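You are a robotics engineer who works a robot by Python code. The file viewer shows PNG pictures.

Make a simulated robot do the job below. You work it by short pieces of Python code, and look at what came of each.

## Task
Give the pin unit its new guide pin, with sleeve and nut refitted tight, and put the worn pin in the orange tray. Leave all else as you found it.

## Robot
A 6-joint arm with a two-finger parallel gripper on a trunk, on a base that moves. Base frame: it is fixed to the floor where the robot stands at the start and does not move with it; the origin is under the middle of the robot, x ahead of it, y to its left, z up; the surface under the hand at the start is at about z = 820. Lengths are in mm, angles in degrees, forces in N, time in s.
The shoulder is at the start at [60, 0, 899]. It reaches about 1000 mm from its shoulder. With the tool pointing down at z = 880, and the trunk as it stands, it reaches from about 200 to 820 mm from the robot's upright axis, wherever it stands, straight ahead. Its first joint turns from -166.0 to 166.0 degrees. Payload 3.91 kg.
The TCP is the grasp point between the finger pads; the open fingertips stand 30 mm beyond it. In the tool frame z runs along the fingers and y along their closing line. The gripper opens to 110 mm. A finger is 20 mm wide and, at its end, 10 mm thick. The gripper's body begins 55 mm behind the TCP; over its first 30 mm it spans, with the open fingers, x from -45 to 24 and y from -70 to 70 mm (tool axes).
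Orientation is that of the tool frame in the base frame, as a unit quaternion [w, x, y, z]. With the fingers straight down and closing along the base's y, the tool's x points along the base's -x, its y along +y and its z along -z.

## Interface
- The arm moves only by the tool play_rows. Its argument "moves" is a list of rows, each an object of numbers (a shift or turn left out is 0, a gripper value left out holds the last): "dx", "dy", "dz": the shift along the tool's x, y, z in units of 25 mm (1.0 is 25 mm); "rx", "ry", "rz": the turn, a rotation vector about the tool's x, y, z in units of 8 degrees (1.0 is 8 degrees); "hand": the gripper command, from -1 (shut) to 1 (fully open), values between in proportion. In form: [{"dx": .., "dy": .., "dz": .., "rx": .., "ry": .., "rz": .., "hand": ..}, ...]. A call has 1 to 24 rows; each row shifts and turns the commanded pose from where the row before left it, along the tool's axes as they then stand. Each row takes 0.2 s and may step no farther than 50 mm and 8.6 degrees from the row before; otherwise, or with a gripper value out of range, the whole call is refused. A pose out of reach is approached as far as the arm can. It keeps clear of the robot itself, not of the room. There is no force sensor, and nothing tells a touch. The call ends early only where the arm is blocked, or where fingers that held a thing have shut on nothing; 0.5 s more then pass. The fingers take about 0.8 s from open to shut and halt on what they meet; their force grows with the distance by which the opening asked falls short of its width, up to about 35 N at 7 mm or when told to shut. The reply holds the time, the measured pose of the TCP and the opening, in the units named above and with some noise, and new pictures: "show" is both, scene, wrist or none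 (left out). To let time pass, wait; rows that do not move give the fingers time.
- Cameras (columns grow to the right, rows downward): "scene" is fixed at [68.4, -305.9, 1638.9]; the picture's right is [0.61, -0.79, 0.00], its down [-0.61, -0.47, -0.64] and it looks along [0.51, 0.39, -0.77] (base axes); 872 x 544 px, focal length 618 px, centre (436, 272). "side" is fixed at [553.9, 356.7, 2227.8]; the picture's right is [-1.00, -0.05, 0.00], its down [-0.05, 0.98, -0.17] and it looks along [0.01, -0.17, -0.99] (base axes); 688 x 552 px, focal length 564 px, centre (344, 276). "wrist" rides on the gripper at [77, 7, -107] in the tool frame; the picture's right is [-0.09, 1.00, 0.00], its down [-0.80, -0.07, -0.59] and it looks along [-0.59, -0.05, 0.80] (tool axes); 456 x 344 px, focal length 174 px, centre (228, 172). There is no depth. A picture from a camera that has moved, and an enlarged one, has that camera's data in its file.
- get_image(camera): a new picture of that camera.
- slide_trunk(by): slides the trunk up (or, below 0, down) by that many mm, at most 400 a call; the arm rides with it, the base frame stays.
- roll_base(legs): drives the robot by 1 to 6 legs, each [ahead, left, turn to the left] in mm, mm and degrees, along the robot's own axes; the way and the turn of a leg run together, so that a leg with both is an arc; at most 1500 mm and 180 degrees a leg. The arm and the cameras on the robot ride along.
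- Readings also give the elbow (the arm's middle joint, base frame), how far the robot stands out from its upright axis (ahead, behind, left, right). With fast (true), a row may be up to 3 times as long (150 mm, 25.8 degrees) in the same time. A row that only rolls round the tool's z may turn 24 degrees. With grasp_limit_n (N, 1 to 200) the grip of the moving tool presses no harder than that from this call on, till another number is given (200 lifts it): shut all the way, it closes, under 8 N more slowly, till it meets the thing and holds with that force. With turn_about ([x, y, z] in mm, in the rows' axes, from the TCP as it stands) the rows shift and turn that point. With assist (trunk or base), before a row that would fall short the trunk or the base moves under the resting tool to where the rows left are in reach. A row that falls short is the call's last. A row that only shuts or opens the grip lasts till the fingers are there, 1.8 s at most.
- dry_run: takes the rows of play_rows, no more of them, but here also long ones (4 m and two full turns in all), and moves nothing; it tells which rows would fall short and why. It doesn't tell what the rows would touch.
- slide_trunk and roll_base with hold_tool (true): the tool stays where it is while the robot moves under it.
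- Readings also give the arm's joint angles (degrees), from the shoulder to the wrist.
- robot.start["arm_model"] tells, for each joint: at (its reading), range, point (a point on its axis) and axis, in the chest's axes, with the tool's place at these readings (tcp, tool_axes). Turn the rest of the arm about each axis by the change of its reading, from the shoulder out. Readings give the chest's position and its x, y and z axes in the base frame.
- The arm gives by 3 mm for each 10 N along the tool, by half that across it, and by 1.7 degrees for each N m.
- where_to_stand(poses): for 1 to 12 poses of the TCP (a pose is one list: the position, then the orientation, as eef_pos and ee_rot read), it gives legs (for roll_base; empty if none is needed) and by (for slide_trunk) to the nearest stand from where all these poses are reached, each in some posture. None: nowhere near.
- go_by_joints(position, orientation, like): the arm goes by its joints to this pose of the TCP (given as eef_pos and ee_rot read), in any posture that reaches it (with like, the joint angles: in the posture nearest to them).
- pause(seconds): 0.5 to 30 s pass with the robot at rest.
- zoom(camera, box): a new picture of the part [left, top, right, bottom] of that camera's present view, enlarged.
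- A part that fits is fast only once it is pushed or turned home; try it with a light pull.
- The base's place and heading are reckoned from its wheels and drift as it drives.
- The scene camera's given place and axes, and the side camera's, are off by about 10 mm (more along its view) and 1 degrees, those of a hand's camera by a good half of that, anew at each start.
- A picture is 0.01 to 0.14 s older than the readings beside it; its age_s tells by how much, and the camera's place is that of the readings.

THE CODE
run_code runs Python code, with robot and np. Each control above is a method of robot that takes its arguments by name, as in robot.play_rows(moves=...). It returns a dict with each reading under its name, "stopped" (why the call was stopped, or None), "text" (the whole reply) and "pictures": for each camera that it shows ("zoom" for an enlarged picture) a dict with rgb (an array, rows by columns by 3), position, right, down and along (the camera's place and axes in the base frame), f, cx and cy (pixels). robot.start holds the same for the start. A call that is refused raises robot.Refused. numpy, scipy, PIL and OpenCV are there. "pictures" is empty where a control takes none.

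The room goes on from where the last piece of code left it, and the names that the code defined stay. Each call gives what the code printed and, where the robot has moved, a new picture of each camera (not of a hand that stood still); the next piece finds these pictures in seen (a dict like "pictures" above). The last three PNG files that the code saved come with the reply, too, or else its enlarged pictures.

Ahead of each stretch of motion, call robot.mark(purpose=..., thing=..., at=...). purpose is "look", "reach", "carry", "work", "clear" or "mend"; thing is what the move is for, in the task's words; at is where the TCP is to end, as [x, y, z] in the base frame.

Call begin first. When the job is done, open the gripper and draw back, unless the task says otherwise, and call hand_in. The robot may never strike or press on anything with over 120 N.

Request:
begin()

```text
The code runs in /workdir/runs/start0.
time_s: 0.0
eef_pos: [508.9, -36.3, 996.2]
ee_rot: [0.0, 0.001, 1.0, 0.001]
grip_width: 109.9
joint angles: [-3.8, 20.1, 0.0, 80.9, 0.0, 79.0, 3.8]
elbow: [161.5, 7.8, 1321.1]
trunk travel left (down, up): [-314.0, 226.0]
robot x, y, heading: [0.1, 2.2, 0.1]
stands out: [554.0, 280.0, 280.0, 280.0]
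chest position: [0.7, 0.1, 899.1]
chest axes: [[1.0, 0.0, -0.0008], [0.0, 1.0, 0.0], [0.0008, 0.0, 1.0]]
at 0 s; pictures: scene, wrist, side
```

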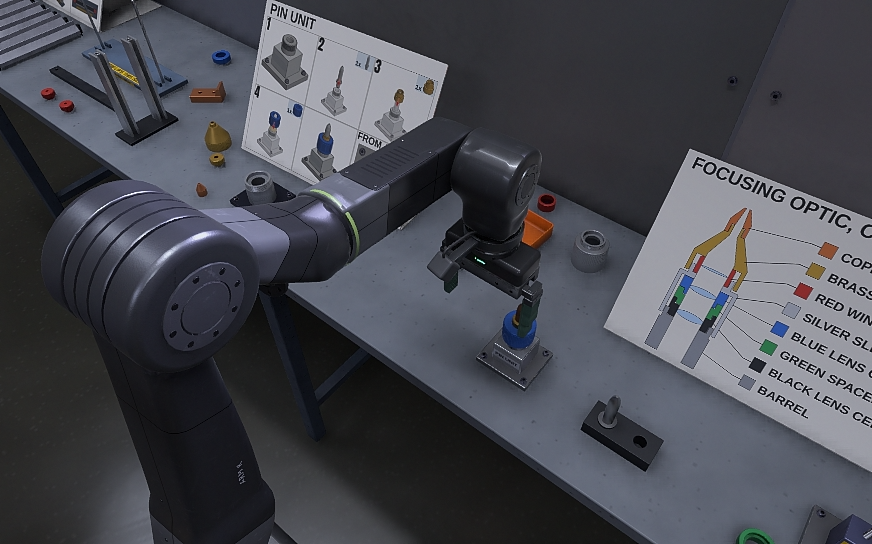

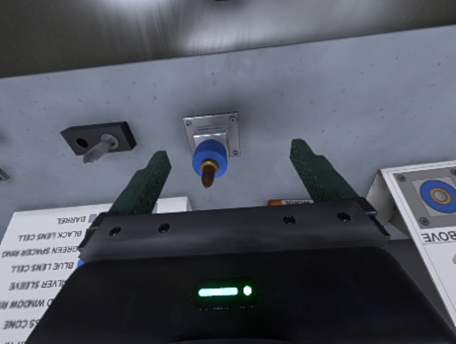

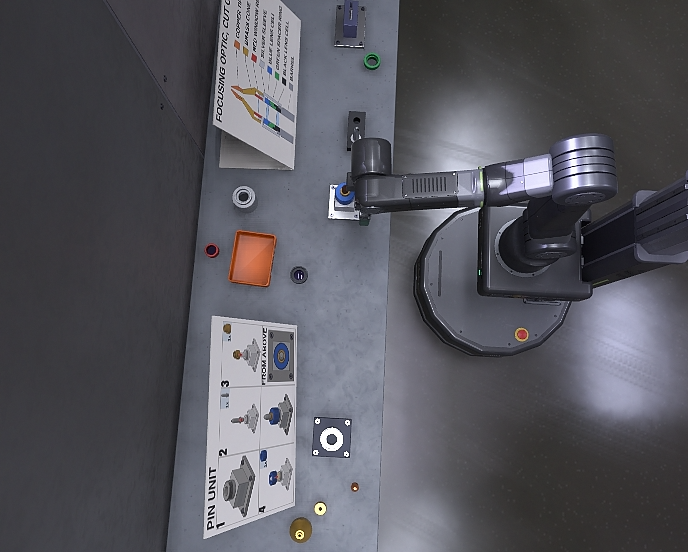

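```python
print(robot.start.keys())
print(robot.start['text'])
print(robot.start['arm_model'])
for k,v in robot.start['pictures'].items():
    print(k,{a:b for a,b in v.items() if a!='rgb'})
robot.zoom(camera='scene',box=[240,0,460,190])
robot.zoom(camera='side',box=[190,305,310,545])
robot.zoom(camera='scene',box=[460,290,570,400])
```

```text
dict_keys(['stopped', 'text', 'time_s', 'eef_pos', 'ee_rot', 'grip_width', 'joint angles', 'elbow', 'trunk travel left (down, up)', 'robot x, y, heading', 'stands out', 'chest position', 'chest axes', 'pictures', 'arm_model'])
time_s: 0.0
eef_pos: [508.9, -36.3, 996.2]
ee_rot: [0.0, 0.001, 1.0, 0.001]
grip_width: 109.9
joint angles: [-3.8, 20.1, 0.0, 80.9, 0.0, 79.0, 3.8]
elbow: [161.5, 7.8, 1321.1]
trunk travel left (down, up): [-314.0, 226.0]
robot x, y, heading: [0.1, 2.2, 0.1]
stands out: [554.0, 280.0, 280.0, 280.0]
chest position: [0.7, 0.1, 899.1]
chest axes: [[1.0, 0.0, -0.0008], [0.0, 1.0, 0.0], [0.0008, 0.0, 1.0]]
{'at': [-3.78, 20.1, 0.0, 80.92, 0.0, 78.97, 3.78], 'range': [[-164.0, 164.0], [-84.0, 118.0], [0.0, 0.0], [2.0, 152.0], [-164.0, 164.0], [-115.0, 115.0], [-172.0, 172.0]], 'point': [[59.4, 0.0, -179.8], [59.3, 0.0, 0.2], [103.4, 2.9, 121.3], [159.6, 6.7, 421.2], [262.9, 13.5, 350.2], [507.0, -35.7, 303.6], [507.1, -35.7, 233.6]], 'axis': [[0.0008, 0.0, -1.0], [-0.0658, 0.9978, -0.0001], [0.0, 0.0, 0.0], [-0.0658, 0.9978, -0.0001], [0.9796, 0.0646, -0.1904], [-0.0659, 0.9978, -0.0001], [0.0009, -0.0001, -1.0]], 'slides': [False, False, False, False, False, False, False], 'tcp': [507.2, -35.7, 98.6], 'tool_axes': [[-1.0, 0.0, -0.0009], [0.0, 1.0, -0.0001], [0.0009, -0.0001, -1.0]]}
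scene {'position': array([  68.4, -305.9, 1638.9]), 'right': array([ 0.6122, -0.7907,  0.    ]), 'down': array([-0.6066, -0.4697, -0.6414]), 'along': array([ 0.5072,  0.3927, -0.7672]), 'f': 618.4, 'cx': 436.0, 'cy': 272.0, 'age_s': 0.028}
wrist {'position': array([ 433.4,  -28.1, 1104.2]), 'right': array([0.0876, 0.9961, 0.0019]), 'down': array([ 0.8018, -0.0716,  0.5932]), 'along': array([ 0.5911, -0.0505, -0.805 ]), 'f': 173.8, 'cx': 228.0, 'cy': 172.0, 'age_s': 0.036}
side {'position': array([ 553.9,  356.7, 2227.8]), 'right': array([-0.9985, -0.0543,  0.    ]), 'down': array([-0.0535,  0.9841, -0.1692]), 'along': array([ 0.0092, -0.1689, -0.9856]), 'f': 564.0, 'cx': 344.0, 'cy': 276.0, 'age_s': 0.052}
at 0 s; pictures: 002_zoom.png, 003_zoom.png, 004_zoom.png
```

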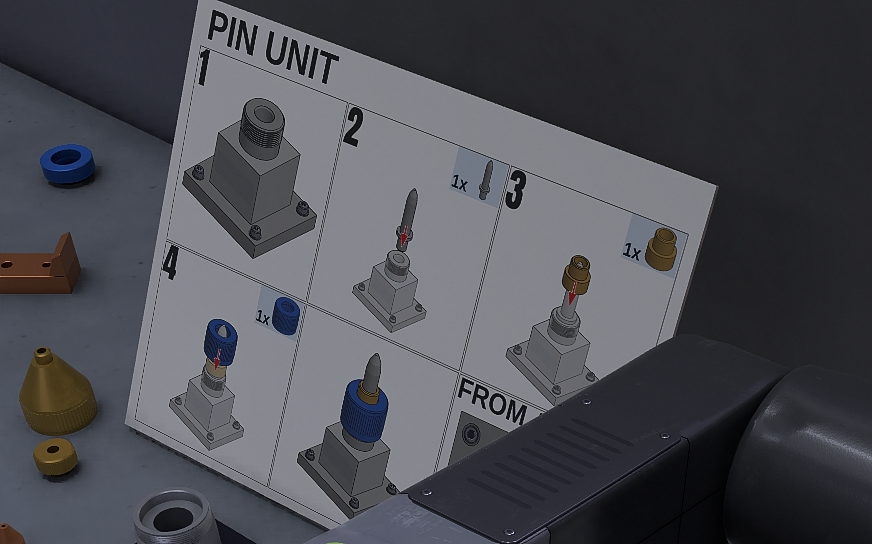

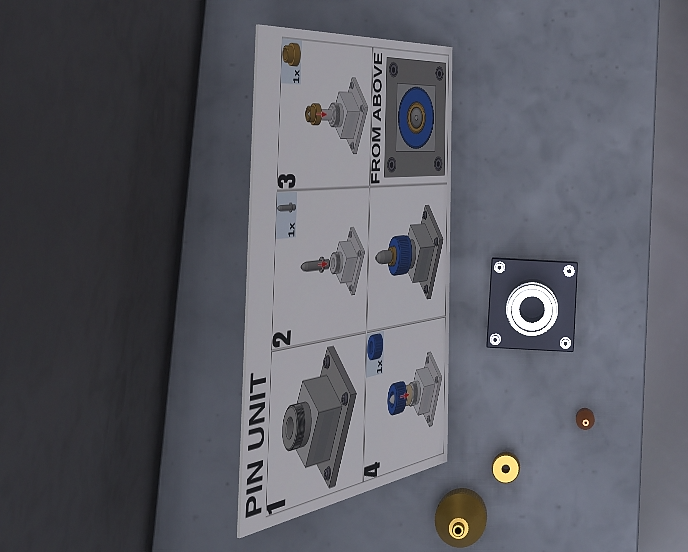

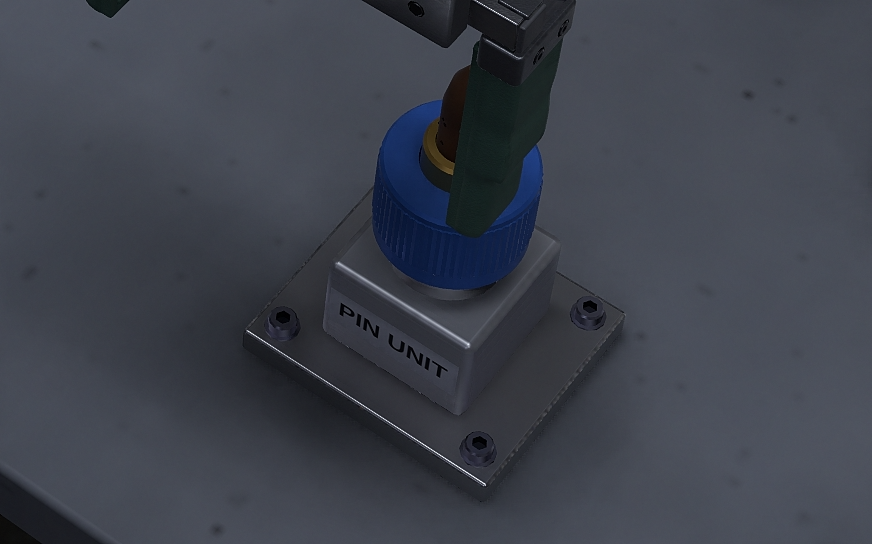

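```python
robot.zoom(camera='scene',box=[315,30,435,145])
robot.zoom(camera='scene',box=[240,90,360,190])
robot.zoom(camera='scene',box=[570,380,680,480])
```

```text
at 0 s; pictures: 005_zoom.png, 006_zoom.png, 007_zoom.png
```

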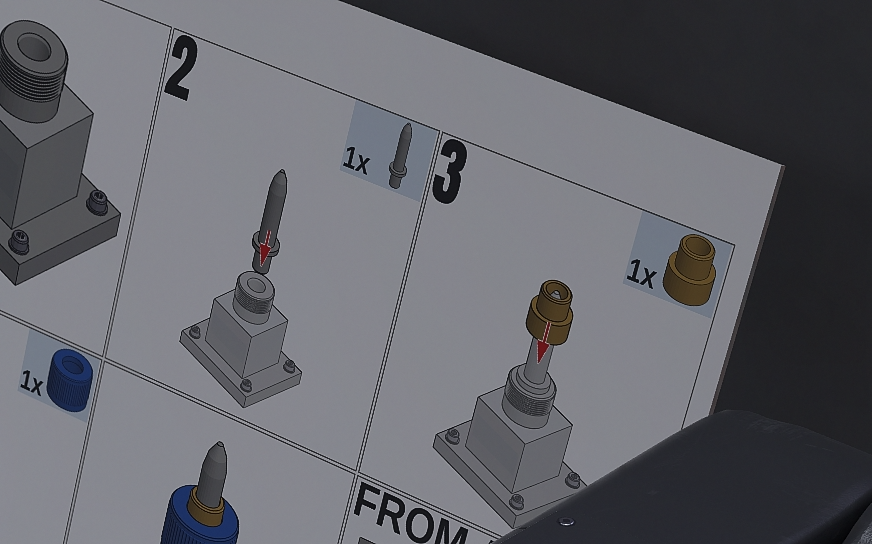

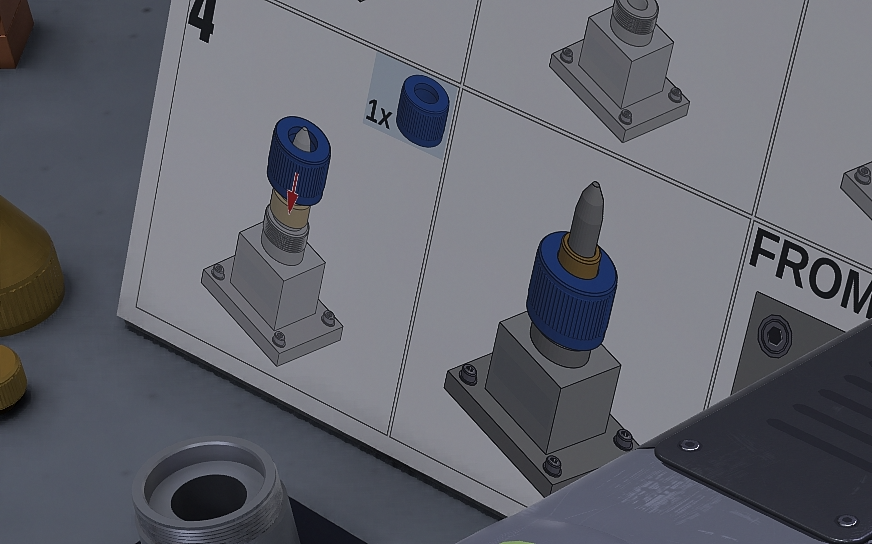

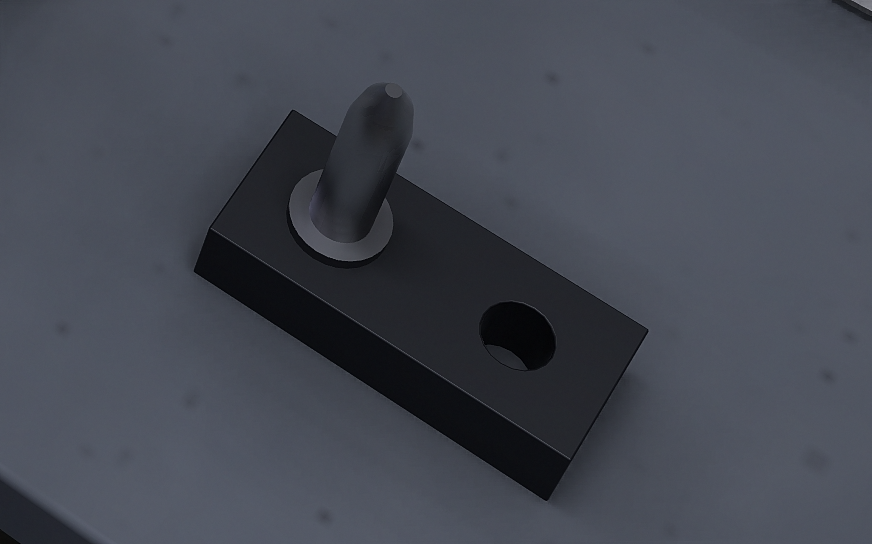

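```python
zw=robot.zoom(camera='wrist',box=[160,105,270,195])
zw2=robot.zoom(camera='wrist',box=[50,105,150,180])
zs=robot.zoom(camera='side',box=[290,100,410,230])
for z in (zw,zw2,zs):
    print({a:(b if a!='rgb' else b.shape) for a,b in z['pictures']['zoom'].items()})
```

```text
{'position': array([ 433.4,  -28.1, 1104.2]), 'right': array([0.0876, 0.9961, 0.0019]), 'down': array([ 0.8018, -0.0716,  0.5932]), 'along': array([ 0.5911, -0.0505, -0.805 ]), 'f': 664.5, 'cx': 277.7, 'cy': 256.1, 'age_s': 0.036, 'rgb': (344, 456, 3)}
{'position': array([ 433.4,  -28.1, 1104.2]), 'right': array([0.0876, 0.9961, 0.0019]), 'down': array([ 0.8018, -0.0716,  0.5932]), 'along': array([ 0.5911, -0.0505, -0.805 ]), 'f': 792.7, 'cx': 811.7, 'cy': 306.5, 'age_s': 0.036, 'rgb': (344, 456, 3)}
{'position': array([ 553.9,  356.7, 2227.8]), 'right': array([-0.9985, -0.0543,  0.    ]), 'down': array([-0.0535,  0.9841, -0.1692]), 'along': array([ 0.0092, -0.1689, -0.9856]), 'f': 2394.9, 'cx': 318.5, 'cy': 747.3, 'age_s': 0.052, 'rgb': (552, 688, 3)}
at 0 s; pictures: 008_zoom.png, 009_zoom.png, 010_zoom.png
```

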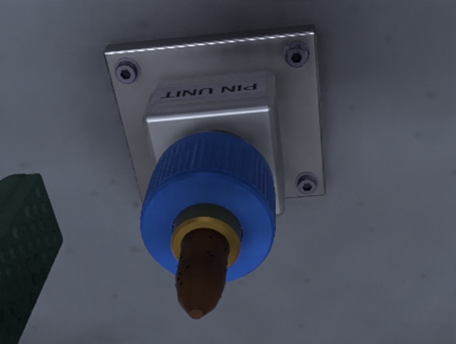

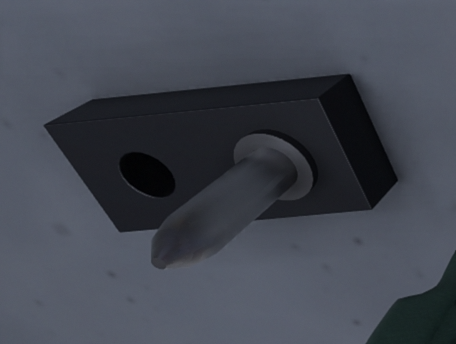

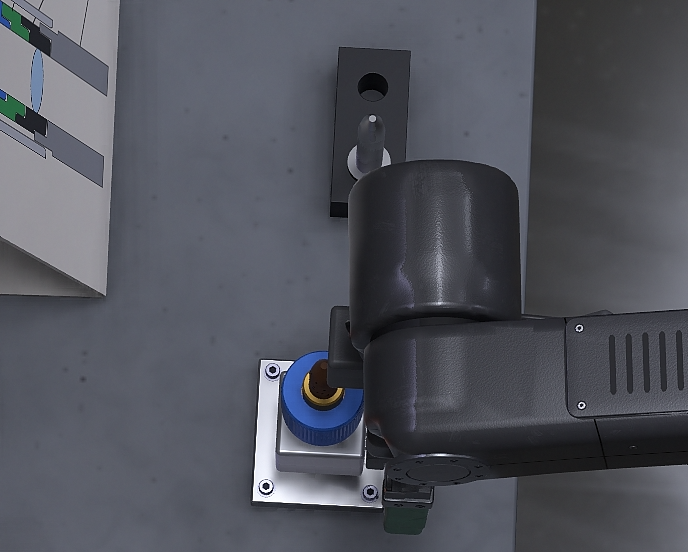

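```python
from scipy.spatial.transform import Rotation as Rot
from scipy.optimize import least_squares
from PIL import Image, ImageDraw
import cv2
def Z(cam,box):
    return robot.zoom(camera=cam,box=box)['pictures']['zoom']
def Rm(c): 
    M=np.array([c['right'],c['down'],c['along']]).T
    u,s,vt=np.linalg.svd(M); return u@vt
def ray(c,uv):
    d=Rm(c)@np.array([(uv[0]-c['cx'])/c['f'],(uv[1]-c['cy'])/c['f'],1.0]); return np.array(c['position'],float),d/np.linalg.norm(d)
def proj(c,P):
    q=(np.asarray(P,float)-c['position'])@Rm(c); return np.stack([c['cx']+c['f']*q[...,0]/q[...,2],c['cy']+c['f']*q[...,1]/q[...,2]],-1)
def onz(c,uv,z):
    o,d=ray(c,uv); return o+d*(z-o[2])/d[2]
def tri(obs):
    A=np.zeros((3,3));b=np.zeros(3)
    for c,uv in obs:
        o,d=ray(c,uv);M=np.eye(3)-np.outer(d,d);A+=M;b+=M@o
    P=np.linalg.solve(A,b)
    return P,[round(float(np.linalg.norm(np.cross(P-ray(c,uv)[0],ray(c,uv)[1]))),1) for c,uv in obs]
np.set_printoptions(precision=2,suppress=True,linewidth=160)
w1=zw['pictures']['zoom'];w2=zw2['pictures']['zoom'];s1=zs['pictures']['zoom']
c1=Z('scene',[460,290,570,400]);c2=Z('scene',[570,380,680,480])
F={'A':[(c1,(283,317)),(w1,(297,57)),(s1,(370,492))],
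'B':[(c1,(479,443)),(w1,(126,73))],
'C':[(c1,(589,307)),(s1,(272,370))],
'D':[(w1,(307,186)),(s1,(266,486))],
'tip':[(w1,(196,313)),(s1,(325,365))],
'ntip':[(c2,(394,91)),(w2,(158,264)),(s1,(372,118))],
'hole':[(c2,(517,335)),(w2,(147,174)),(s1,(373,86))],
'bLL':[(c2,(293,110)),(w2,(371,208)),(s1,(331,202))],
'bsL':[(c2,(211,229)),(w2,(319,98))],
'bss':[(c2,(570,459)),(w2,(45,125)),(s1,(410,50))],
'bLs':[(c2,(648,330)),(w2,(121,232)),(s1,(339,47))],
'bsL0':[(c2,(194,271)),(w2,(350,73))],
'bss0':[(c2,(548,500)),(w2,(95,99))],
}
for k,o in F.items(): print(k,*tri(o))
wf1=Z('wrist',[100,130,200,220]);wf2=Z('wrist',[270,125,370,215]);cf=Z('scene',[420,230,560,345])
```

```text
A [540.97 -38.95 800.87] [5.8, 10.9, 10.1]
B [ 547.18 -112.72  782.42] [2.5, 2.5]
C [ 605.17 -120.35  797.44] [5.9, 5.9]
D [603.69 -34.99 823.31] [8.4, 8.4]
tip [573.21 -72.8  944.74] [6.7, 6.7]
ntip [ 552.75 -252.75  883.83] [8.2, 5.0, 3.6]
hole [ 552.79 -306.69  811.85] [8.2, 4.3, 4.1]
bLL [ 576.75 -228.05  808.56] [7.4, 5.0, 4.5]
bsL [ 529.   -225.84  808.22] [4.5, 4.5]
bss [ 529.87 -332.46  812.35] [8.2, 4.0, 4.4]
bLs [ 576.05 -332.47  811.97] [8.7, 5.7, 3.2]
bsL0 [ 528.91 -225.86  782.34] [4.2, 4.2]
bss0 [ 527.09 -330.75  788.27] [5.4, 5.4]
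at 0 s; pictures: 013_zoom.png, 014_zoom.png, 015_zoom.png
```

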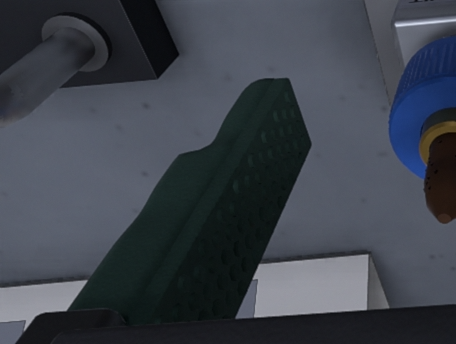

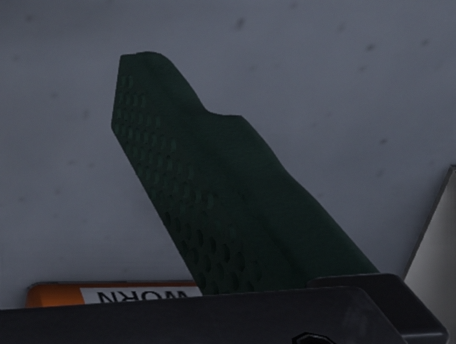

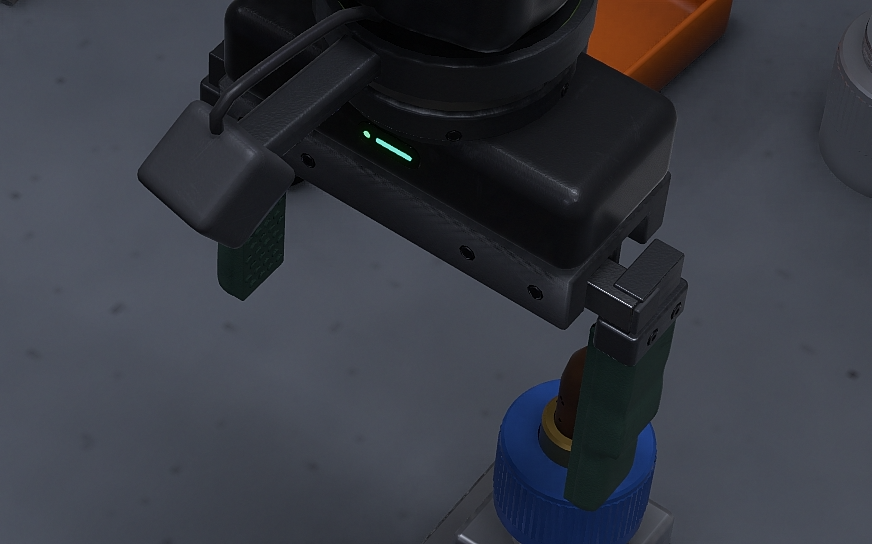

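```python
def Rq(q): return Rot.from_quat([q[1],q[2],q[3],q[0]]).as_matrix()
st=robot.start
p0=np.array(st['eef_pos']);R0=Rq(st['ee_rot'])
wc=st['pictures']['wrist']
print('cam in tool',R0.T@(wc['position']-p0)); print(R0.T@Rm(wc))
for c,s in ((wf1,-1),(wf2,1)):
    print([proj(c,p0+R0@np.array([x,s*55,30])) for x in (10,7,-7,-10)])
for s in (-1,1):
    print([proj(cf,p0+R0@np.array([x,s*55,30])) for x in (10,7,-7,-10)])
    print([proj(s1,p0+R0@np.array([x,s*55,30])) for x in (10,7,-7,-10)])
g=robot.get_image(camera='wrist');print(g['text'], {a:b for a,b in g['pictures']['wrist'].items() if a!='rgb'})
sA=Z('side',[190,160,330,300]);cA=Z('scene',[500,170,640,290]);sB=Z('side',[320,170,400,240])
```

```text
cam in tool [  75.52    8.26 -107.98]
[[-0.09 -0.8  -0.59]
 [ 1.   -0.07 -0.05]
 [ 0.   -0.59  0.8 ]]
[array([276.81,  52.02]), array([280.77,  63.59]), array([298.1 , 114.26]), array([301.59, 124.46])]
[array([111.65,  32.87]), array([109.99,  45.33]), array([102.77,  99.77]), array([101.32, 110.7 ])]
[array([515.51, 447.53]), array([521.45, 440.59]), array([548.92, 408.54]), array([554.74, 401.74])]
[array([462.63, 339.74]), array([457.18, 339.45]), array([431.79, 338.08]), array([426.35, 337.78])]
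[array([204.  , 258.79]), array([210.2 , 252.53]), array([238.84, 223.6 ]), array([244.91, 217.46])]
[array([453.3, 533.2]), array([447.78, 532.9 ]), array([422.02, 531.49]), array([416.5 , 531.19])]
taken {'position': array([ 433.4,  -28.1, 1104.2]), 'right': array([0.09, 1.  , 0.  ]), 'down': array([ 0.8 , -0.07,  0.59]), 'along': array([ 0.59, -0.05, -0.81]), 'f': 173.8, 'cx': 228.0, 'cy': 172.0, 'age_s': 0.036}
at 0 s; pictures: 017_zoom.png, 018_zoom.png, 019_zoom.png
```

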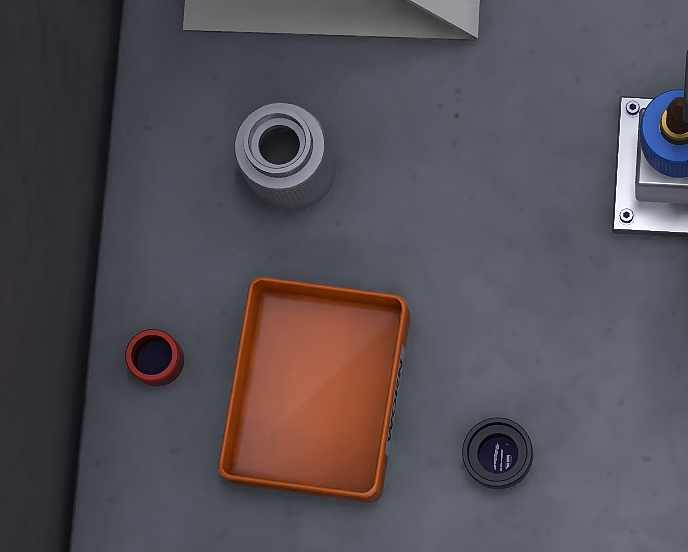

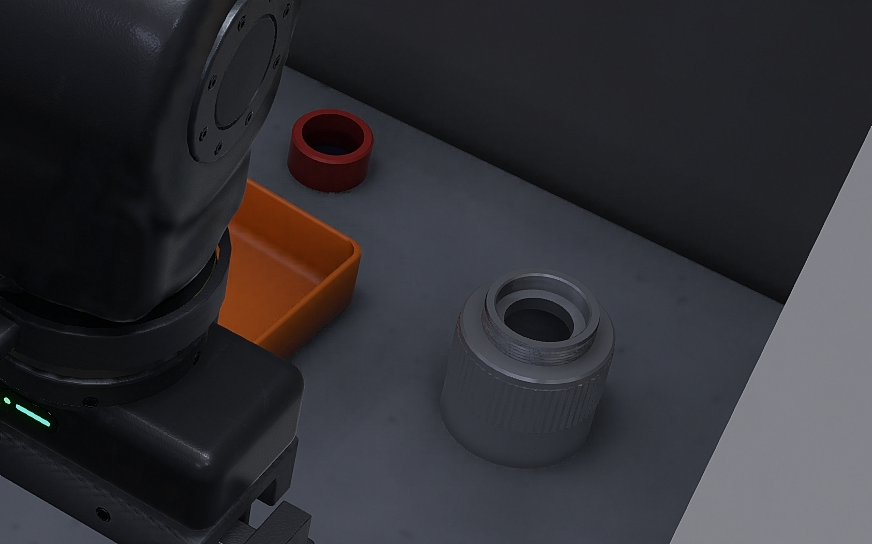

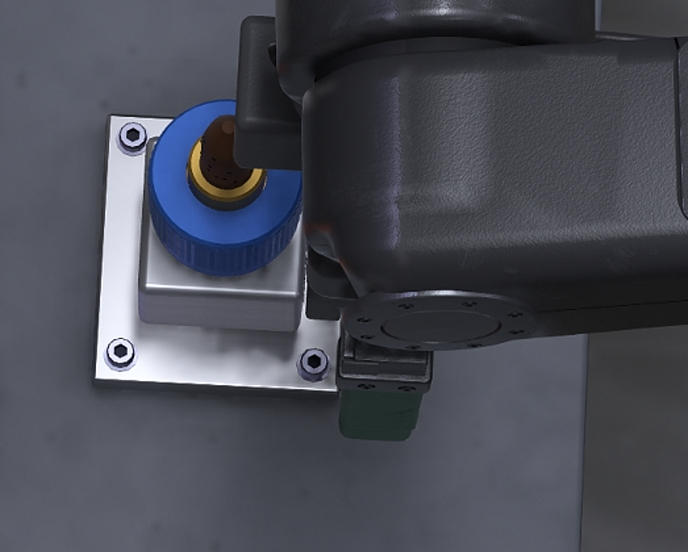

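```python
for c in (c1,c2,cf,cA): c['cam']='scene'
for c in (s1,sA,sB): c['cam']='side'
for c in (w1,w2,wf1,wf2): c['cam']='wrist'
CAMS=['scene','side','wrist']
corr={k:np.zeros(6) for k in CAMS}
def fix(c,cr=None):
    x=(cr or corr)[c['cam']];R=Rm(c);R2=R@Rot.from_rotvec(np.radians(x[3:])).as_matrix()
    d=dict(c);d['position']=np.array(c['position'])+R@x[:3];d['right'],d['down'],d['along']=R2.T;return d
F['A'][2]=(sB,(313,363));F['C'][1]=(sB,(132,135));F['D'][1]=(sB,(120,352));F['tip'][1]=(sB,(228,127))
F['red']=[(sA,(153,355)),(cA,(333,136))]
F['silv']=[(sA,(279,142)),(cA,(542,308))]
K=[(wf1,(288,78),p0+R0@[9.7,-55,30],2),(wf1,(311,145),p0+R0@[-9.7,-55,30],2),(wf2,(121,55),p0+R0@[9.7,55,30],2),(wf2,(111,125),p0+R0@[-9.7,55,30],2),
(cf,(243,300),p0+R0@[9.7,55,30],4),(cf,(283,260),p0+R0@[-9.7,55,30],4),(sB,(376,438),p0+R0@[0,65,27],6)]
same=[['A','B','C','D'],['hole','bLL','bsL','bss','bLs'],['bsL0','bss0']]
def BA(F,K,same,extra=None,verbose=True):
    names=list(F);P0=np.array([tri([(fix(c),uv) for c,uv in F[n]])[0] for n in names])
    def res(x):
        cr={k:x[6*i:6*i+6] for i,k in enumerate(CAMS)};P=dict(zip(names,x[18:].reshape(-1,3)));r=[]
        cache={}
        def fx(c):
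            if id(c) not in cache: cache[id(c)]=fix(c,cr)
            return cache[id(c)]
        for n in names:
            for c,uv in F[n]: r+=list((proj(fx(c),P[n])-uv)/1.2)
        for c,uv,Q,s in K: r+=list((proj(fx(c),Q)-uv)/s)
        for g in same:
            m=np.mean([P[n][2] for n in g]); r+=[(P[n][2]-m)/0.1 for n in g]
        if extra: r+=list(extra(P))
        for k in CAMS:
            s=0.6 if k=='wrist' else 1
            r+=list(cr[k]/(s*np.array([7,7,12,.7,.7,.7])))
        return np.array(r)
    s=least_squares(res,np.r_[np.concatenate([corr[k] for k in CAMS]),P0.ravel()])
    cov=np.linalg.inv(s.jac.T@s.jac);sd=np.sqrt(np.diag(cov))
    for i,k in enumerate(CAMS): corr[k]=s.x[6*i:6*i+6];print(k,corr[k],sd[6*i:6*i+6])
    P=dict(zip(names,s.x[18:].reshape(-1,3)))
    print('cost',s.cost,len(s.fun)-len(s.x))
    if verbose:
        for i,n in enumerate(names): print(n,P[n],sd[18+3*i:21+3*i],[np.round(proj(fix(c),P[n])-uv,1).tolist() for c,uv in F[n]])
        print([np.round(proj(fix(c),Q)-uv,1).tolist() for c,uv,Q,s_ in K])
    return P
def ex(P):
    m=(P['A']+P['B']+P['C']+P['D'])/4
    return np.r_[(P['tip'][:2]-m[:2])/0.5,(P['bsL'][:2]-P['bsL0'][:2])/0.5,(P['bss'][:2]-P['bss0'][:2])/0.5,(P['A']+P['C']-P['B']-P['D'])/0.1]
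P=BA(F,K,same,ex)
```

```text
scene [-1.   -1.78  6.91  0.71 -0.68 -0.34] [4.12 4.28 5.87 0.27 0.26 0.2 ]
side [ 2.2   0.67  6.13 -0.41  0.59 -0.02] [4.61 4.3  9.12 0.18 0.19 0.22]
wrist [-1.9  -4.15 -0.43  0.25 -0.2   0.5 ] [0.66 0.73 0.64 0.25 0.21 0.17]
cost 11.04661283771523 61
A [527.01 -29.85 827.44] [1.   0.46 2.27] [[-0.2, -0.1], [-0.0, -0.2], [-0.1, -0.1]]
B [ 526.93 -102.75  827.44] [1.05 0.72 2.27] [[0.1, 0.3], [0.2, 0.1]]
C [ 589.47 -102.95  827.44] [1.41 0.78 2.27] [[0.6, -0.4], [0.7, 0.5]]
D [589.55 -30.05 827.44] [1.39 0.58 2.27] [[0.1, -0.3], [-0.1, -0.1]]
tip [558.08 -66.32 951.08] [1.16 0.51 1.41] [[-0.6, 0.1], [-0.3, 0.4]]
ntip [ 538.2  -233.2   904.93] [1.22 1.64 1.77] [[0.2, -0.2], [-0.0, -0.3], [-0.0, 0.1]]
hole [ 538.01 -284.03  837.23] [1.42 2.01 2.29] [[0.3, 1.0], [1.1, 0.1], [-0.2, 0.5]]
bLL [ 559.7  -208.56  837.2 ] [1.38 1.45 2.28] [[-0.1, 0.0], [0.4, -0.1], [0.1, -0.8]]
bsL [ 516.2  -208.58  837.19] [1.15 1.44 2.28] [[-0.2, -0.6], [-0.8, -0.3]]
bss [ 516.43 -308.94  837.21] [1.39 2.21 2.29] [[0.4, 0.4], [0.1, 0.3], [-0.2, 0.4]]
bLs [ 560.1  -309.01  837.19] [1.59 2.21 2.29] [[-0.2, -0.8], [-0.7, -0.4], [-0.1, -0.6]]
bsL0 [ 516.12 -208.56  812.99] [1.19 1.45 2.48] [[0.4, 0.4], [0.7, -0.1]]
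bss0 [ 516.54 -309.27  812.97] [1.42 2.22 2.49] [[-0.9, -0.2], [-0.7, 0.7]]
red [886.36  78.42 825.94] [3.68 1.76 3.64] [[0.1, 0.1], [0.1, -0.0]]
silv [809.59 -54.08 869.71] [2.99 1.24 2.71] [[-0.4, -0.5], [-0.4, 0.1]]
[[0.2, -1.4], [1.0, 0.1], [-0.3, -1.1], [-0.1, 2.9], [-0.6, 1.3], [-0.4, 1.0], [4.3, -6.8]]
at 0 s; pictures: none, as the robot has not moved
```

```python
def circ(cx,cy,z,r,n=72):
    t=np.linspace(0,2*np.pi,n,endpoint=False);return np.c_[cx+r*np.cos(t),cy+r*np.sin(t),np.full(n,z)]
def over(c,curves,name,sc=2,crop=None,gam=0.65,fixed=False):
    a=(255*(c['rgb']/255.)**gam).astype(np.uint8)
    im=Image.fromarray(a);x0=y0=0
    if crop: im=im.crop(crop);x0,y0=crop[:2]
    im=im.resize((int(im.width*sc),int(im.height*sc)),Image.BICUBIC);d=ImageDraw.Draw(im)
    cols=['red','lime','yellow','cyan','magenta','orange','white']
    cc=c if fixed else fix(c)
    for i,Q in enumerate(curves):
        for u,v in proj(cc,np.atleast_2d(Q)):
            u=(u-x0)*sc;v=(v-y0)*sc;d.ellipse([u-.8,v-.8,u+.8,v+.8],fill=cols[i%7])
    im.save(name)
U=np.array([558.15,-66.35])
cv_=[circ(*U,908,22),circ(*U,876,22),circ(*U,918,10.5),circ(*U,918,7)]
over(c1,cv_,'a.png',2.5,(320,50,600,330));over(w1,cv_,'b.png',3.3,(110,110,320,330))
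N=np.array([538.1,-233.4])
over(c2,[circ(*N,837.2,12),circ(*N,841,12),circ(*N,841,7),circ(*N,888,7),circ(538.05,-284,837.2,8)],'c.png',2.3,(250,60,600,390))
```

```text
at 0 s; pictures: a.png, b.png, c.png
```

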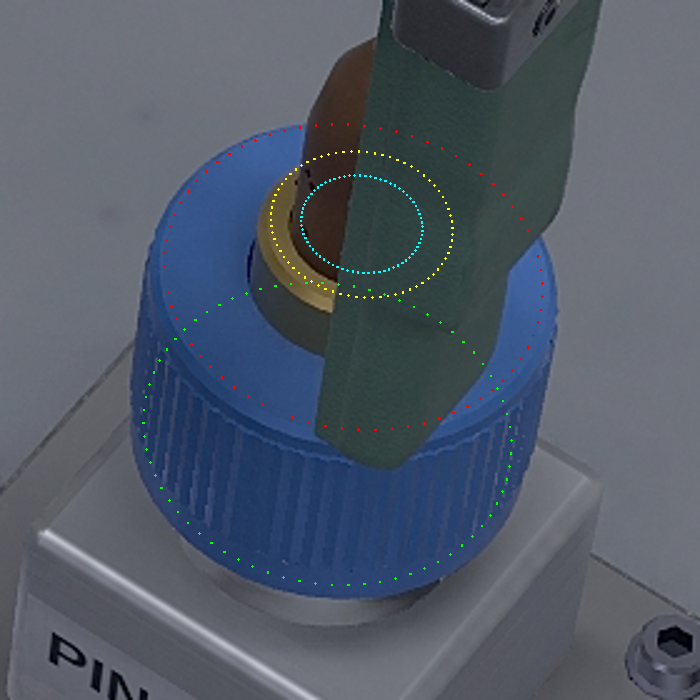

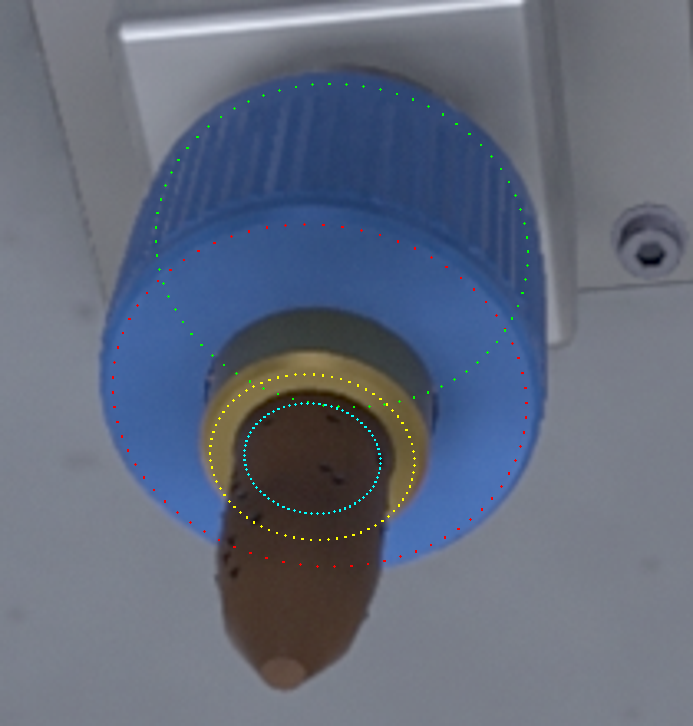

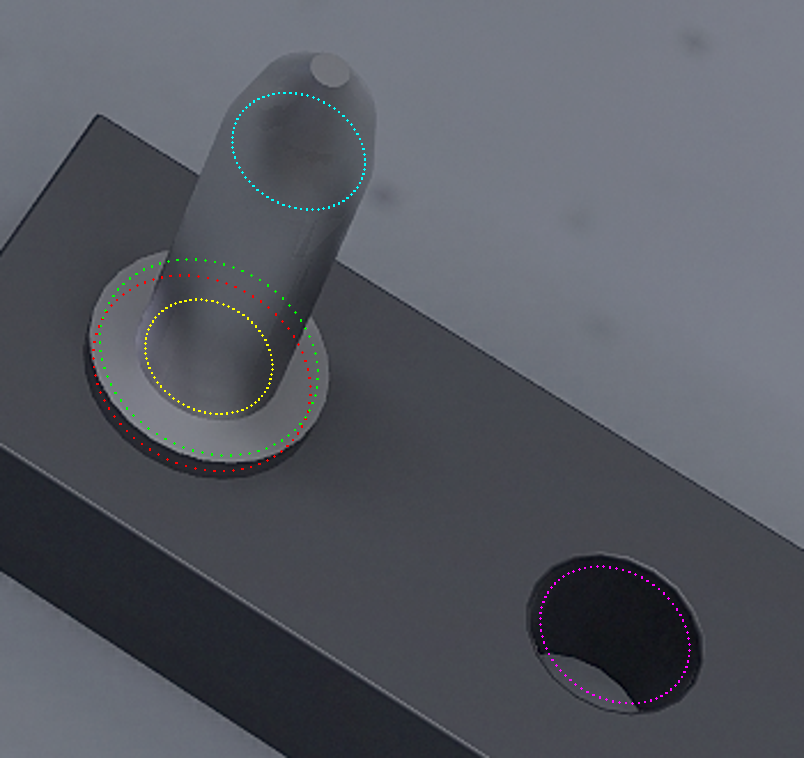

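```python
RD=np.diag([-1.,1,-1])
def Ry(psi): return Rot.from_euler('z',psi,degrees=True).as_matrix()@RD
def yaw(R): 
    M=R@RD; return np.degrees(np.arctan2(M[1,0],M[0,0]))
def H(w): return float(np.clip(w/55.-1,-1,1))
cmd={'p':p0.copy(),'psi':0.0,'w':110.}
LOG=[]
def rows_for(way):
    rows=[];p=cmd['p'].copy();psi=cmd['psi']
    for q,a,w in way:
        d=Ry(psi).T@(np.array(q,float)-p)/25
        r={}
        for k,v in zip(('dx','dy','dz'),d):
            if abs(v)>1e-7: r[k]=float(v)
        if abs(a-psi)>1e-7: r['rz']=float(-(a-psi)/8)
        if w is not None: r['hand']=H(w)
        if not r: r={'dx':0.0}
        rows.append(r);p=np.array(q,float);psi=a
    return rows
def rep(r):
    R=Rq(r['ee_rot'])
    print('t',r['time_s'],'pos',r['eef_pos'],'cmd',cmd['p'],'yaw %.1f/%.1f'%(yaw(R),cmd['psi']),'tilt',np.degrees(R[:2,2]),'w',r['grip_width'],'j',r['joint angles'],'STOP' if r['stopped'] else '',r['stopped'] or '')
def play(way,**kw):
    global last
    for i in range(0,len(way),24):
        part=way[i:i+24]
        r=robot.play_rows(moves=rows_for(part),**kw)
        cmd['p']=np.array(part[-1][0],float);cmd['psi']=part[-1][1]
        for q,a,w in part:
            if w is not None: cmd['w']=w
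        last=r;LOG.append((dict(cmd),{k:v for k,v in r.items() if k!='pictures'}));rep(r)
        if r['stopped']: print(r['text']);raise RuntimeError('stopped')
    return r
def ss(t,a=0,b=1):
    u=np.clip((t-a)/(b-a),0,1);return u*u*(3-2*u)
def trap(t,e=0.15):
    t=np.clip(t,0,1);v=1/(1-e)
    return v*t*t/(2*e) if t<e else (1-v*(1-t)**2/(2*e) if t>1-e else v*(t-e/2))
tgt=np.array([*U,946.])
way=[]
n=23
for i in range(1,n+1):
    t=i/n
    q=p0+(tgt-p0)*np.array([ss(t,0,.7),ss(t,0,.7),ss(t,.35,1)])
    way.append((q,-165*trap(t,.1),None if t<.7 else 76))
print(robot.dry_run(moves=rows_for(way))['text'])
robot.mark(purpose='reach',thing='nut',at=[558.1,-66.3,911])
r=play(way)
print(r['text'])
```

```text
every row is in reach
t 5.7 pos [558.8, -65.3, 947.1] cmd [558.15 -66.35 946.  ] yaw -164.7/-165.0 tilt [-0.14  0.21] w 76.1 j [0.1, 28.9, 0.0, 77.1, 0.3, 74.0, 164.5]  
time_s: 5.7
eef_pos: [558.8, -65.3, 947.1]
ee_rot: [-0.002, 0.991, 0.133, -0.001]
grip_width: 76.1
joint angles: [0.1, 28.9, 0.0, 77.1, 0.3, 74.0, 164.5]
elbow: [226.8, 0.7, 1300.8]
joints allow a turn about the tool's z of: [0.0, -330.0]
trunk travel left (down, up): [-314.0, 226.0]
robot x, y, heading: [0.1, 2.2, 0.1]
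stands out: [659.0, 280.0, 280.0, 280.0]
chest position: [1.0, -0.0, 899.1]
chest axes: [[1.0, 0.0, -0.0011], [0.0, 1.0, 0.0001], [0.0011, -0.0001, 1.0]]
at 6 s; pictures: scene, wrist, side
```

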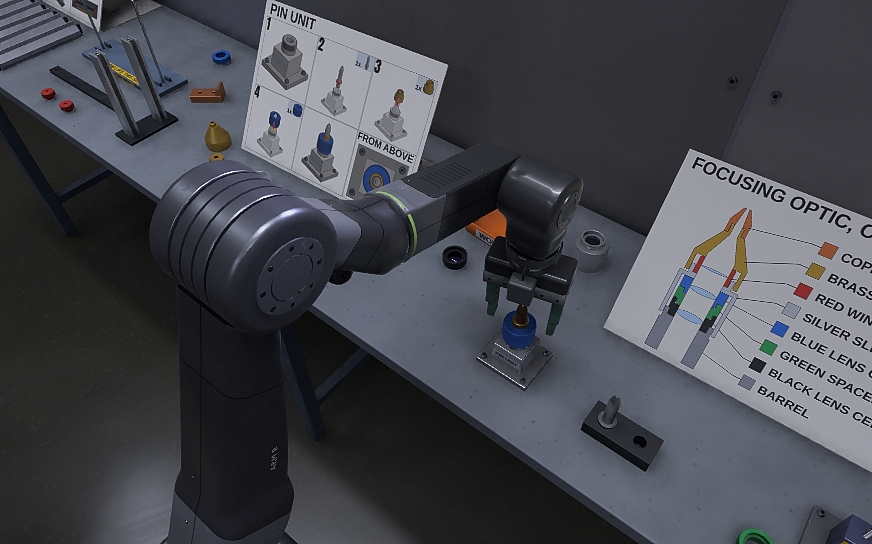

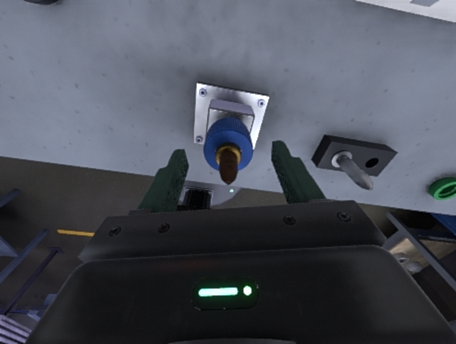

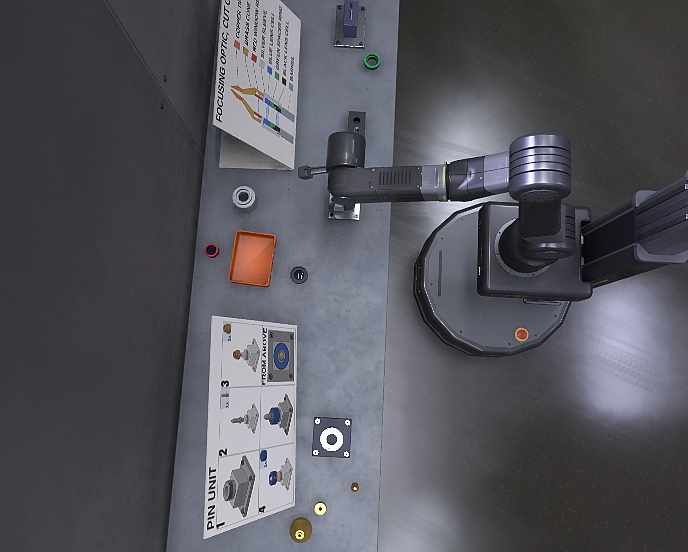

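```python
def Z(cam,box):
    c=robot.zoom(camera=cam,box=box)['pictures']['zoom'];c['cam']=cam;return c
w3=Z('wrist',[155,75,305,190]);w4=Z('wrist',[305,122,405,197]);c3=Z('scene',[455,275,595,395])
p1=np.array(last['eef_pos']);R1=Rq(last['ee_rot'])
print(R1.T@(w3['position']-p1), Rot.from_matrix((R0.T@Rm(wc)).T@R1.T@Rm(w3)).as_rotvec(degrees=True))
for n in ('A','B','C','D','tip'): print(n,proj(fix(w3),P[n]))
for n in ('ntip','hole','bLL','bsL','bss','bLs'): print(n,proj(fix(w4),P[n]))
AM=st['arm_model']
def FK(r):
    T=np.eye(4)
    for a,a0,pt,ax in zip(r['joint angles'],AM['at'],AM['point'],AM['axis']):
        ax=np.array(ax,float)
        if np.linalg.norm(ax)<.5: continue
        R=Rot.from_rotvec(np.radians(a-a0)*ax/np.linalg.norm(ax)).as_matrix();M=np.eye(4);M[:3,:3]=R;M[:3,3]=pt-R@pt;T=T@M
    C=np.array(r['chest axes']).T
    return np.array(r['chest position'])+C@(T[:3,:3]@AM['tcp']+T[:3,3]), C@T[:3,:3]@np.array(AM['tool_axes']).T
for r_,c_ in ((st,wc),(last,w3)):
    p,R=FK(r_);print(p,yaw(R),R.T@(c_['position']-p))
over(w3,[],'a.png',2);over(w4,[],'b.png',2);over(c3,[],'c.png',1.5)
```

```text
[  77.66    6.51 -107.94] [-0.07 -0.24  0.08]
A [144.38 189.89]
B [294.73 213.5 ]
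C [332.78  80.83]
D [157.37  48.62]
tip [237.93 315.23]
ntip [319.19 300.76]
hole [319.33 181.62]
bLL [137.53  84.57]
bsL [ 67.76 203.65]
bss [343.54 244.54]
bLs [439.88 133.82]
[508.   -35.44 997.41] -4.6311570080466706e-07 [  74.6     7.33 -106.78]
[556.45 -65.03 947.01] -164.68290438164206 [  80.12    7.36 -107.85]
at 6 s; pictures: a.png, b.png, c.png
```

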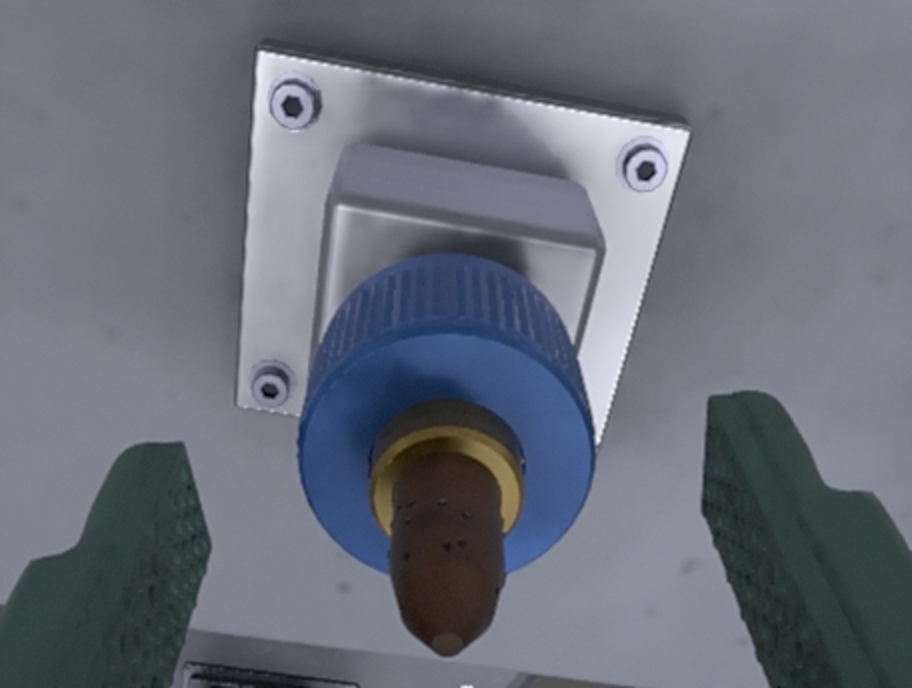

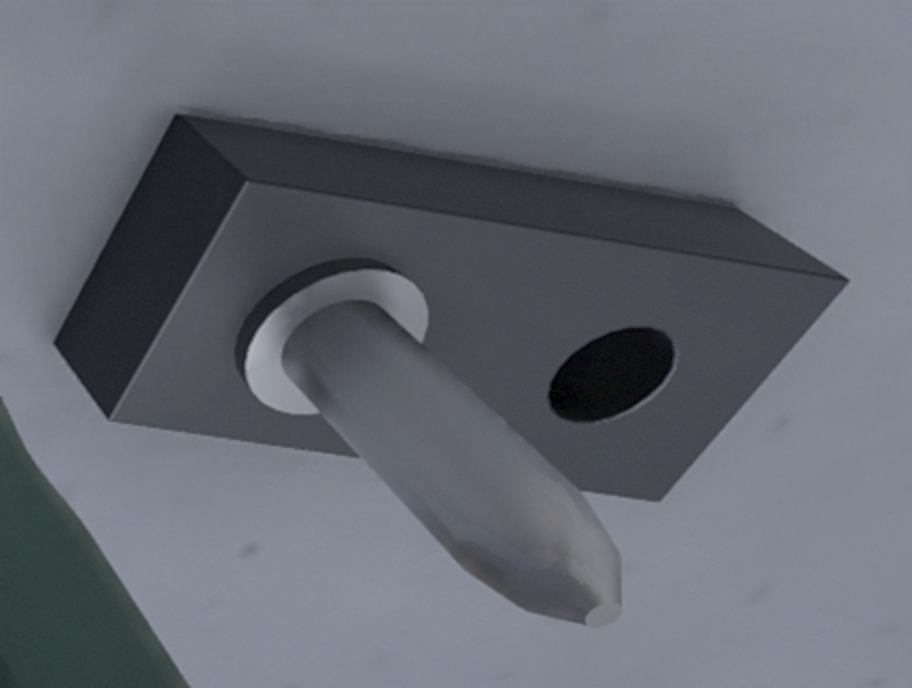

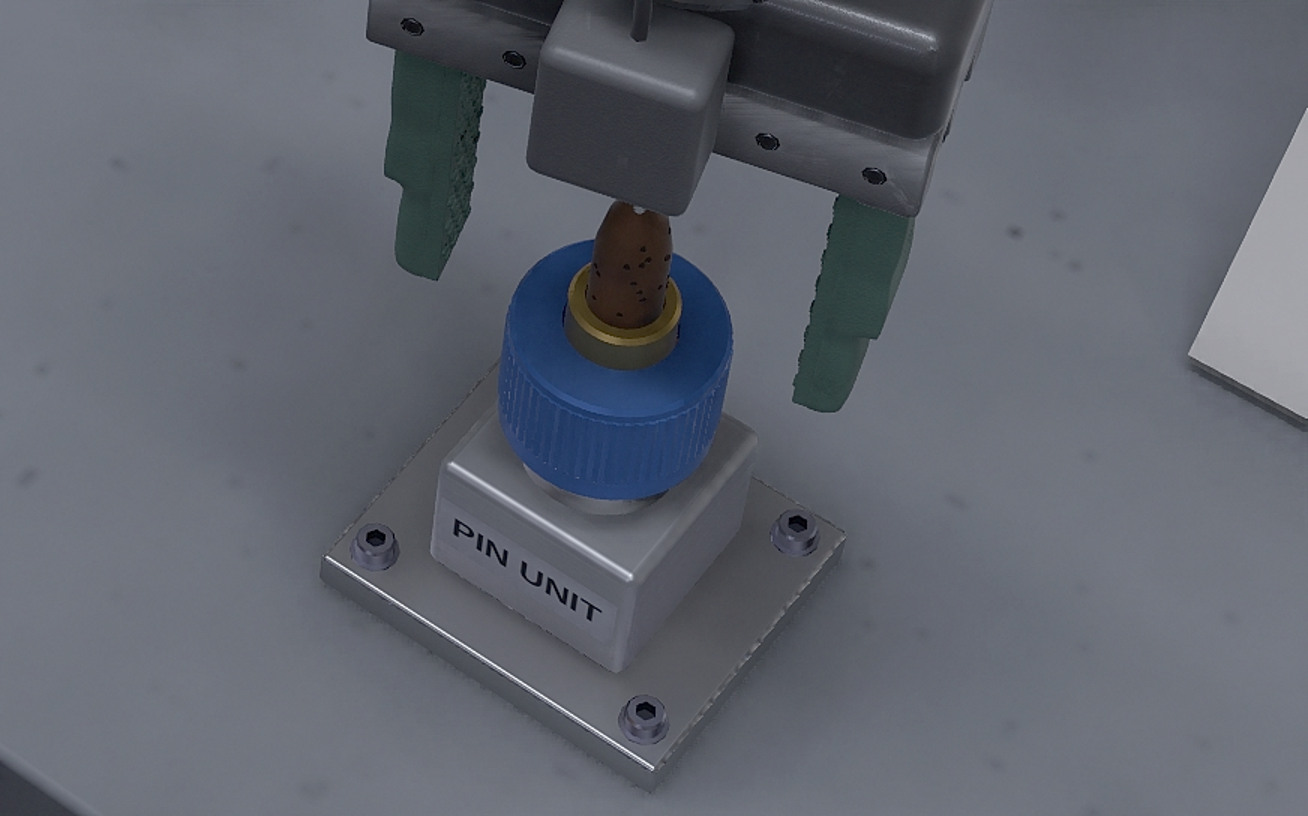

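```python
RCT=Rot.from_matrix([R0.T@Rm(wc),R1.T@Rm(w3),FK(st)[1].T@Rm(wc),FK(last)[1].T@Rm(w3)]).mean().as_matrix();TCT=np.array([77,7,-107.5])
def toolpose(c):
    R=Rm(c)@RCT.T;return c['position']-R@TCT,R
tp0,tR0=toolpose(wc);tp1,tR1=toolpose(w3);print(tp0,np.degrees(tR0[:2,2]),tp1,np.degrees(tR1[:2,2]),yaw(tR1))
for n,uv in dict(A=(135,194),C=(322.5,84.5),D=(146.5,52.5),tip=(224,322)).items(): F[n].append((w3,uv))
for n,uv in dict(ntip=(301.5,307),hole=(306.5,187.5),bLL=(123,90),bsL=(54.5,209.5),bss=(330,250),bLs=(424,140),bsL0=(27.5,171.5)).items(): F[n].append((w4,uv))
fw=9.6
K=[(wf1,(288,78),tp0+tR0@[fw,-55,30],3),(wf1,(311,145),tp0+tR0@[-fw,-55,30],3),(wf2,(121,55),tp0+tR0@[fw,55,30],3),(wf2,(111,125),tp0+tR0@[-fw,55,30],3),
(cf,(243,300),tp0+tR0@[fw,55,30],3),(cf,(283,260),tp0+tR0@[-fw,55,30],3),(sB,(376,438),tp0+tR0@[0,65,27],8),
(w3,(91.5,221),tp1+tR1@[fw,-38,30],2),(w3,(105.5,273),tp1+tR1@[-fw,-38,30],2),(w3,(354.5,198),tp1+tR1@[fw,38,30],2),(w3,(351,254),tp1+tR1@[-fw,38,30],2),
(c3,(292,186.7),tp1+tR1@[-fw,-38,30],3),(c3,(529.3,268),tp1+tR1@[-fw,38,30],3)]
P=BA(F,K,same,ex)
```

```text
[510.28 -34.78 996.6 ] [-0.06  0.15] [559.25 -64.34 947.55] [-0.17  0.33] -164.7813660611675
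scene [ 0.4  -1.87 21.62  0.82 -0.8  -0.43] [3.18 3.9  2.99 0.25 0.21 0.17]
side [ 3.01 -3.05 26.7  -0.48  0.63 -0.13] [4.07 3.62 5.27 0.16 0.17 0.21]
wrist [-0.74 -2.95 -0.22  0.26 -0.07  0.39] [0.4  0.51 0.63 0.16 0.12 0.16]
cost 19.01448644450078 95
A [526.32 -28.2  833.45] [0.28 0.25 0.88] [[-0.5, 0.2], [0.3, -0.0], [0.0, -0.4], [0.4, -0.4]]
B [526.44 -99.71 833.45] [0.37 0.34 0.88] [[0.1, 0.5], [0.4, 0.4]]
C [587.83 -99.68 833.44] [0.33 0.36 0.88] [[0.6, -0.4], [0.5, 0.5], [0.2, 0.3]]
D [587.71 -28.17 833.45] [0.32 0.33 0.88] [[0.5, 0.1], [-0.1, -0.2], [0.3, 0.2]]
tip [556.94 -64.19 954.47] [0.27 0.23 0.53] [[-0.9, 0.3], [-0.0, -0.0], [-1.1, -0.4]]
ntip [ 537.77 -227.58  909.19] [0.65 0.64 0.58] [[0.3, -0.2], [0.3, -0.5], [-0.0, 0.3], [0.2, 0.2]]
hole [ 537.68 -277.32  843.06] [0.8  0.81 0.79] [[0.7, 1.0], [0.8, 0.2], [-0.3, 0.6], [-0.7, -0.3]]
bLL [ 558.81 -203.26  843.02] [0.56 0.59 0.79] [[-0.0, -0.1], [0.6, 0.2], [0.0, -0.7], [0.1, 0.5]]
bsL [ 516.06 -203.41  843.02] [0.58 0.57 0.79] [[-0.4, -0.4], [-0.7, -0.3], [0.1, -0.2]]
bss [ 516.52 -301.67  843.03] [0.89 0.89 0.79] [[0.3, 0.4], [-0.0, 0.1], [-0.3, 0.6], [0.2, -0.1]]
bLs [ 559.25 -301.57  843.  ] [0.88 0.9  0.79] [[-0.6, -0.8], [-0.8, -0.7], [0.1, -0.2], [0.7, -0.0]]
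bsL0 [ 515.94 -203.42  819.55] [0.58 0.58 0.91] [[0.5, 0.5], [0.3, -0.0], [-0.7, -0.7]]
bss0 [ 516.61 -301.94  819.51] [0.9  0.91 0.91] [[-1.0, -0.5], [-1.2, 0.7]]
red [878.62  78.94 832.25] [1.8  1.42 2.78] [[0.1, 0.2], [0.1, -0.0]]
silv [803.6  -51.24 874.93] [1.3  1.07 1.92] [[-0.3, -0.4], [-0.3, 0.1]]
[[1.3, -0.8], [1.7, -0.2], [0.1, -0.2], [0.3, 2.9], [-0.4, 2.1], [0.0, 1.7], [-1.6, -0.7], [1.5, -0.8], [2.1, 0.7], [-1.2, -0.3], [-1.1, 0.2], [2.4, -2.4], [-0.9, -4.3]]
at 6 s; pictures: none, as the robot has not moved
```

```python
U=np.array([557.05,-64.0]);N=np.array([537.7,-227.6])
cmd['p']=cmd['p']+[1.2,1.8,1.3]
cv_=[circ(*U,910.5,23.3),circ(*U,881.5,23.3),circ(*U,920,11.6),circ(*U,912,11.6),circ(*U,868,16),circ(*U,940,7.8)]
over(c3,cv_,'a.png',3.2,(290,120,520,360));over(w3,cv_,'b.png',3.3,(120,110,330,335))
```

```text
at 6 s; pictures: a.png, b.png
```

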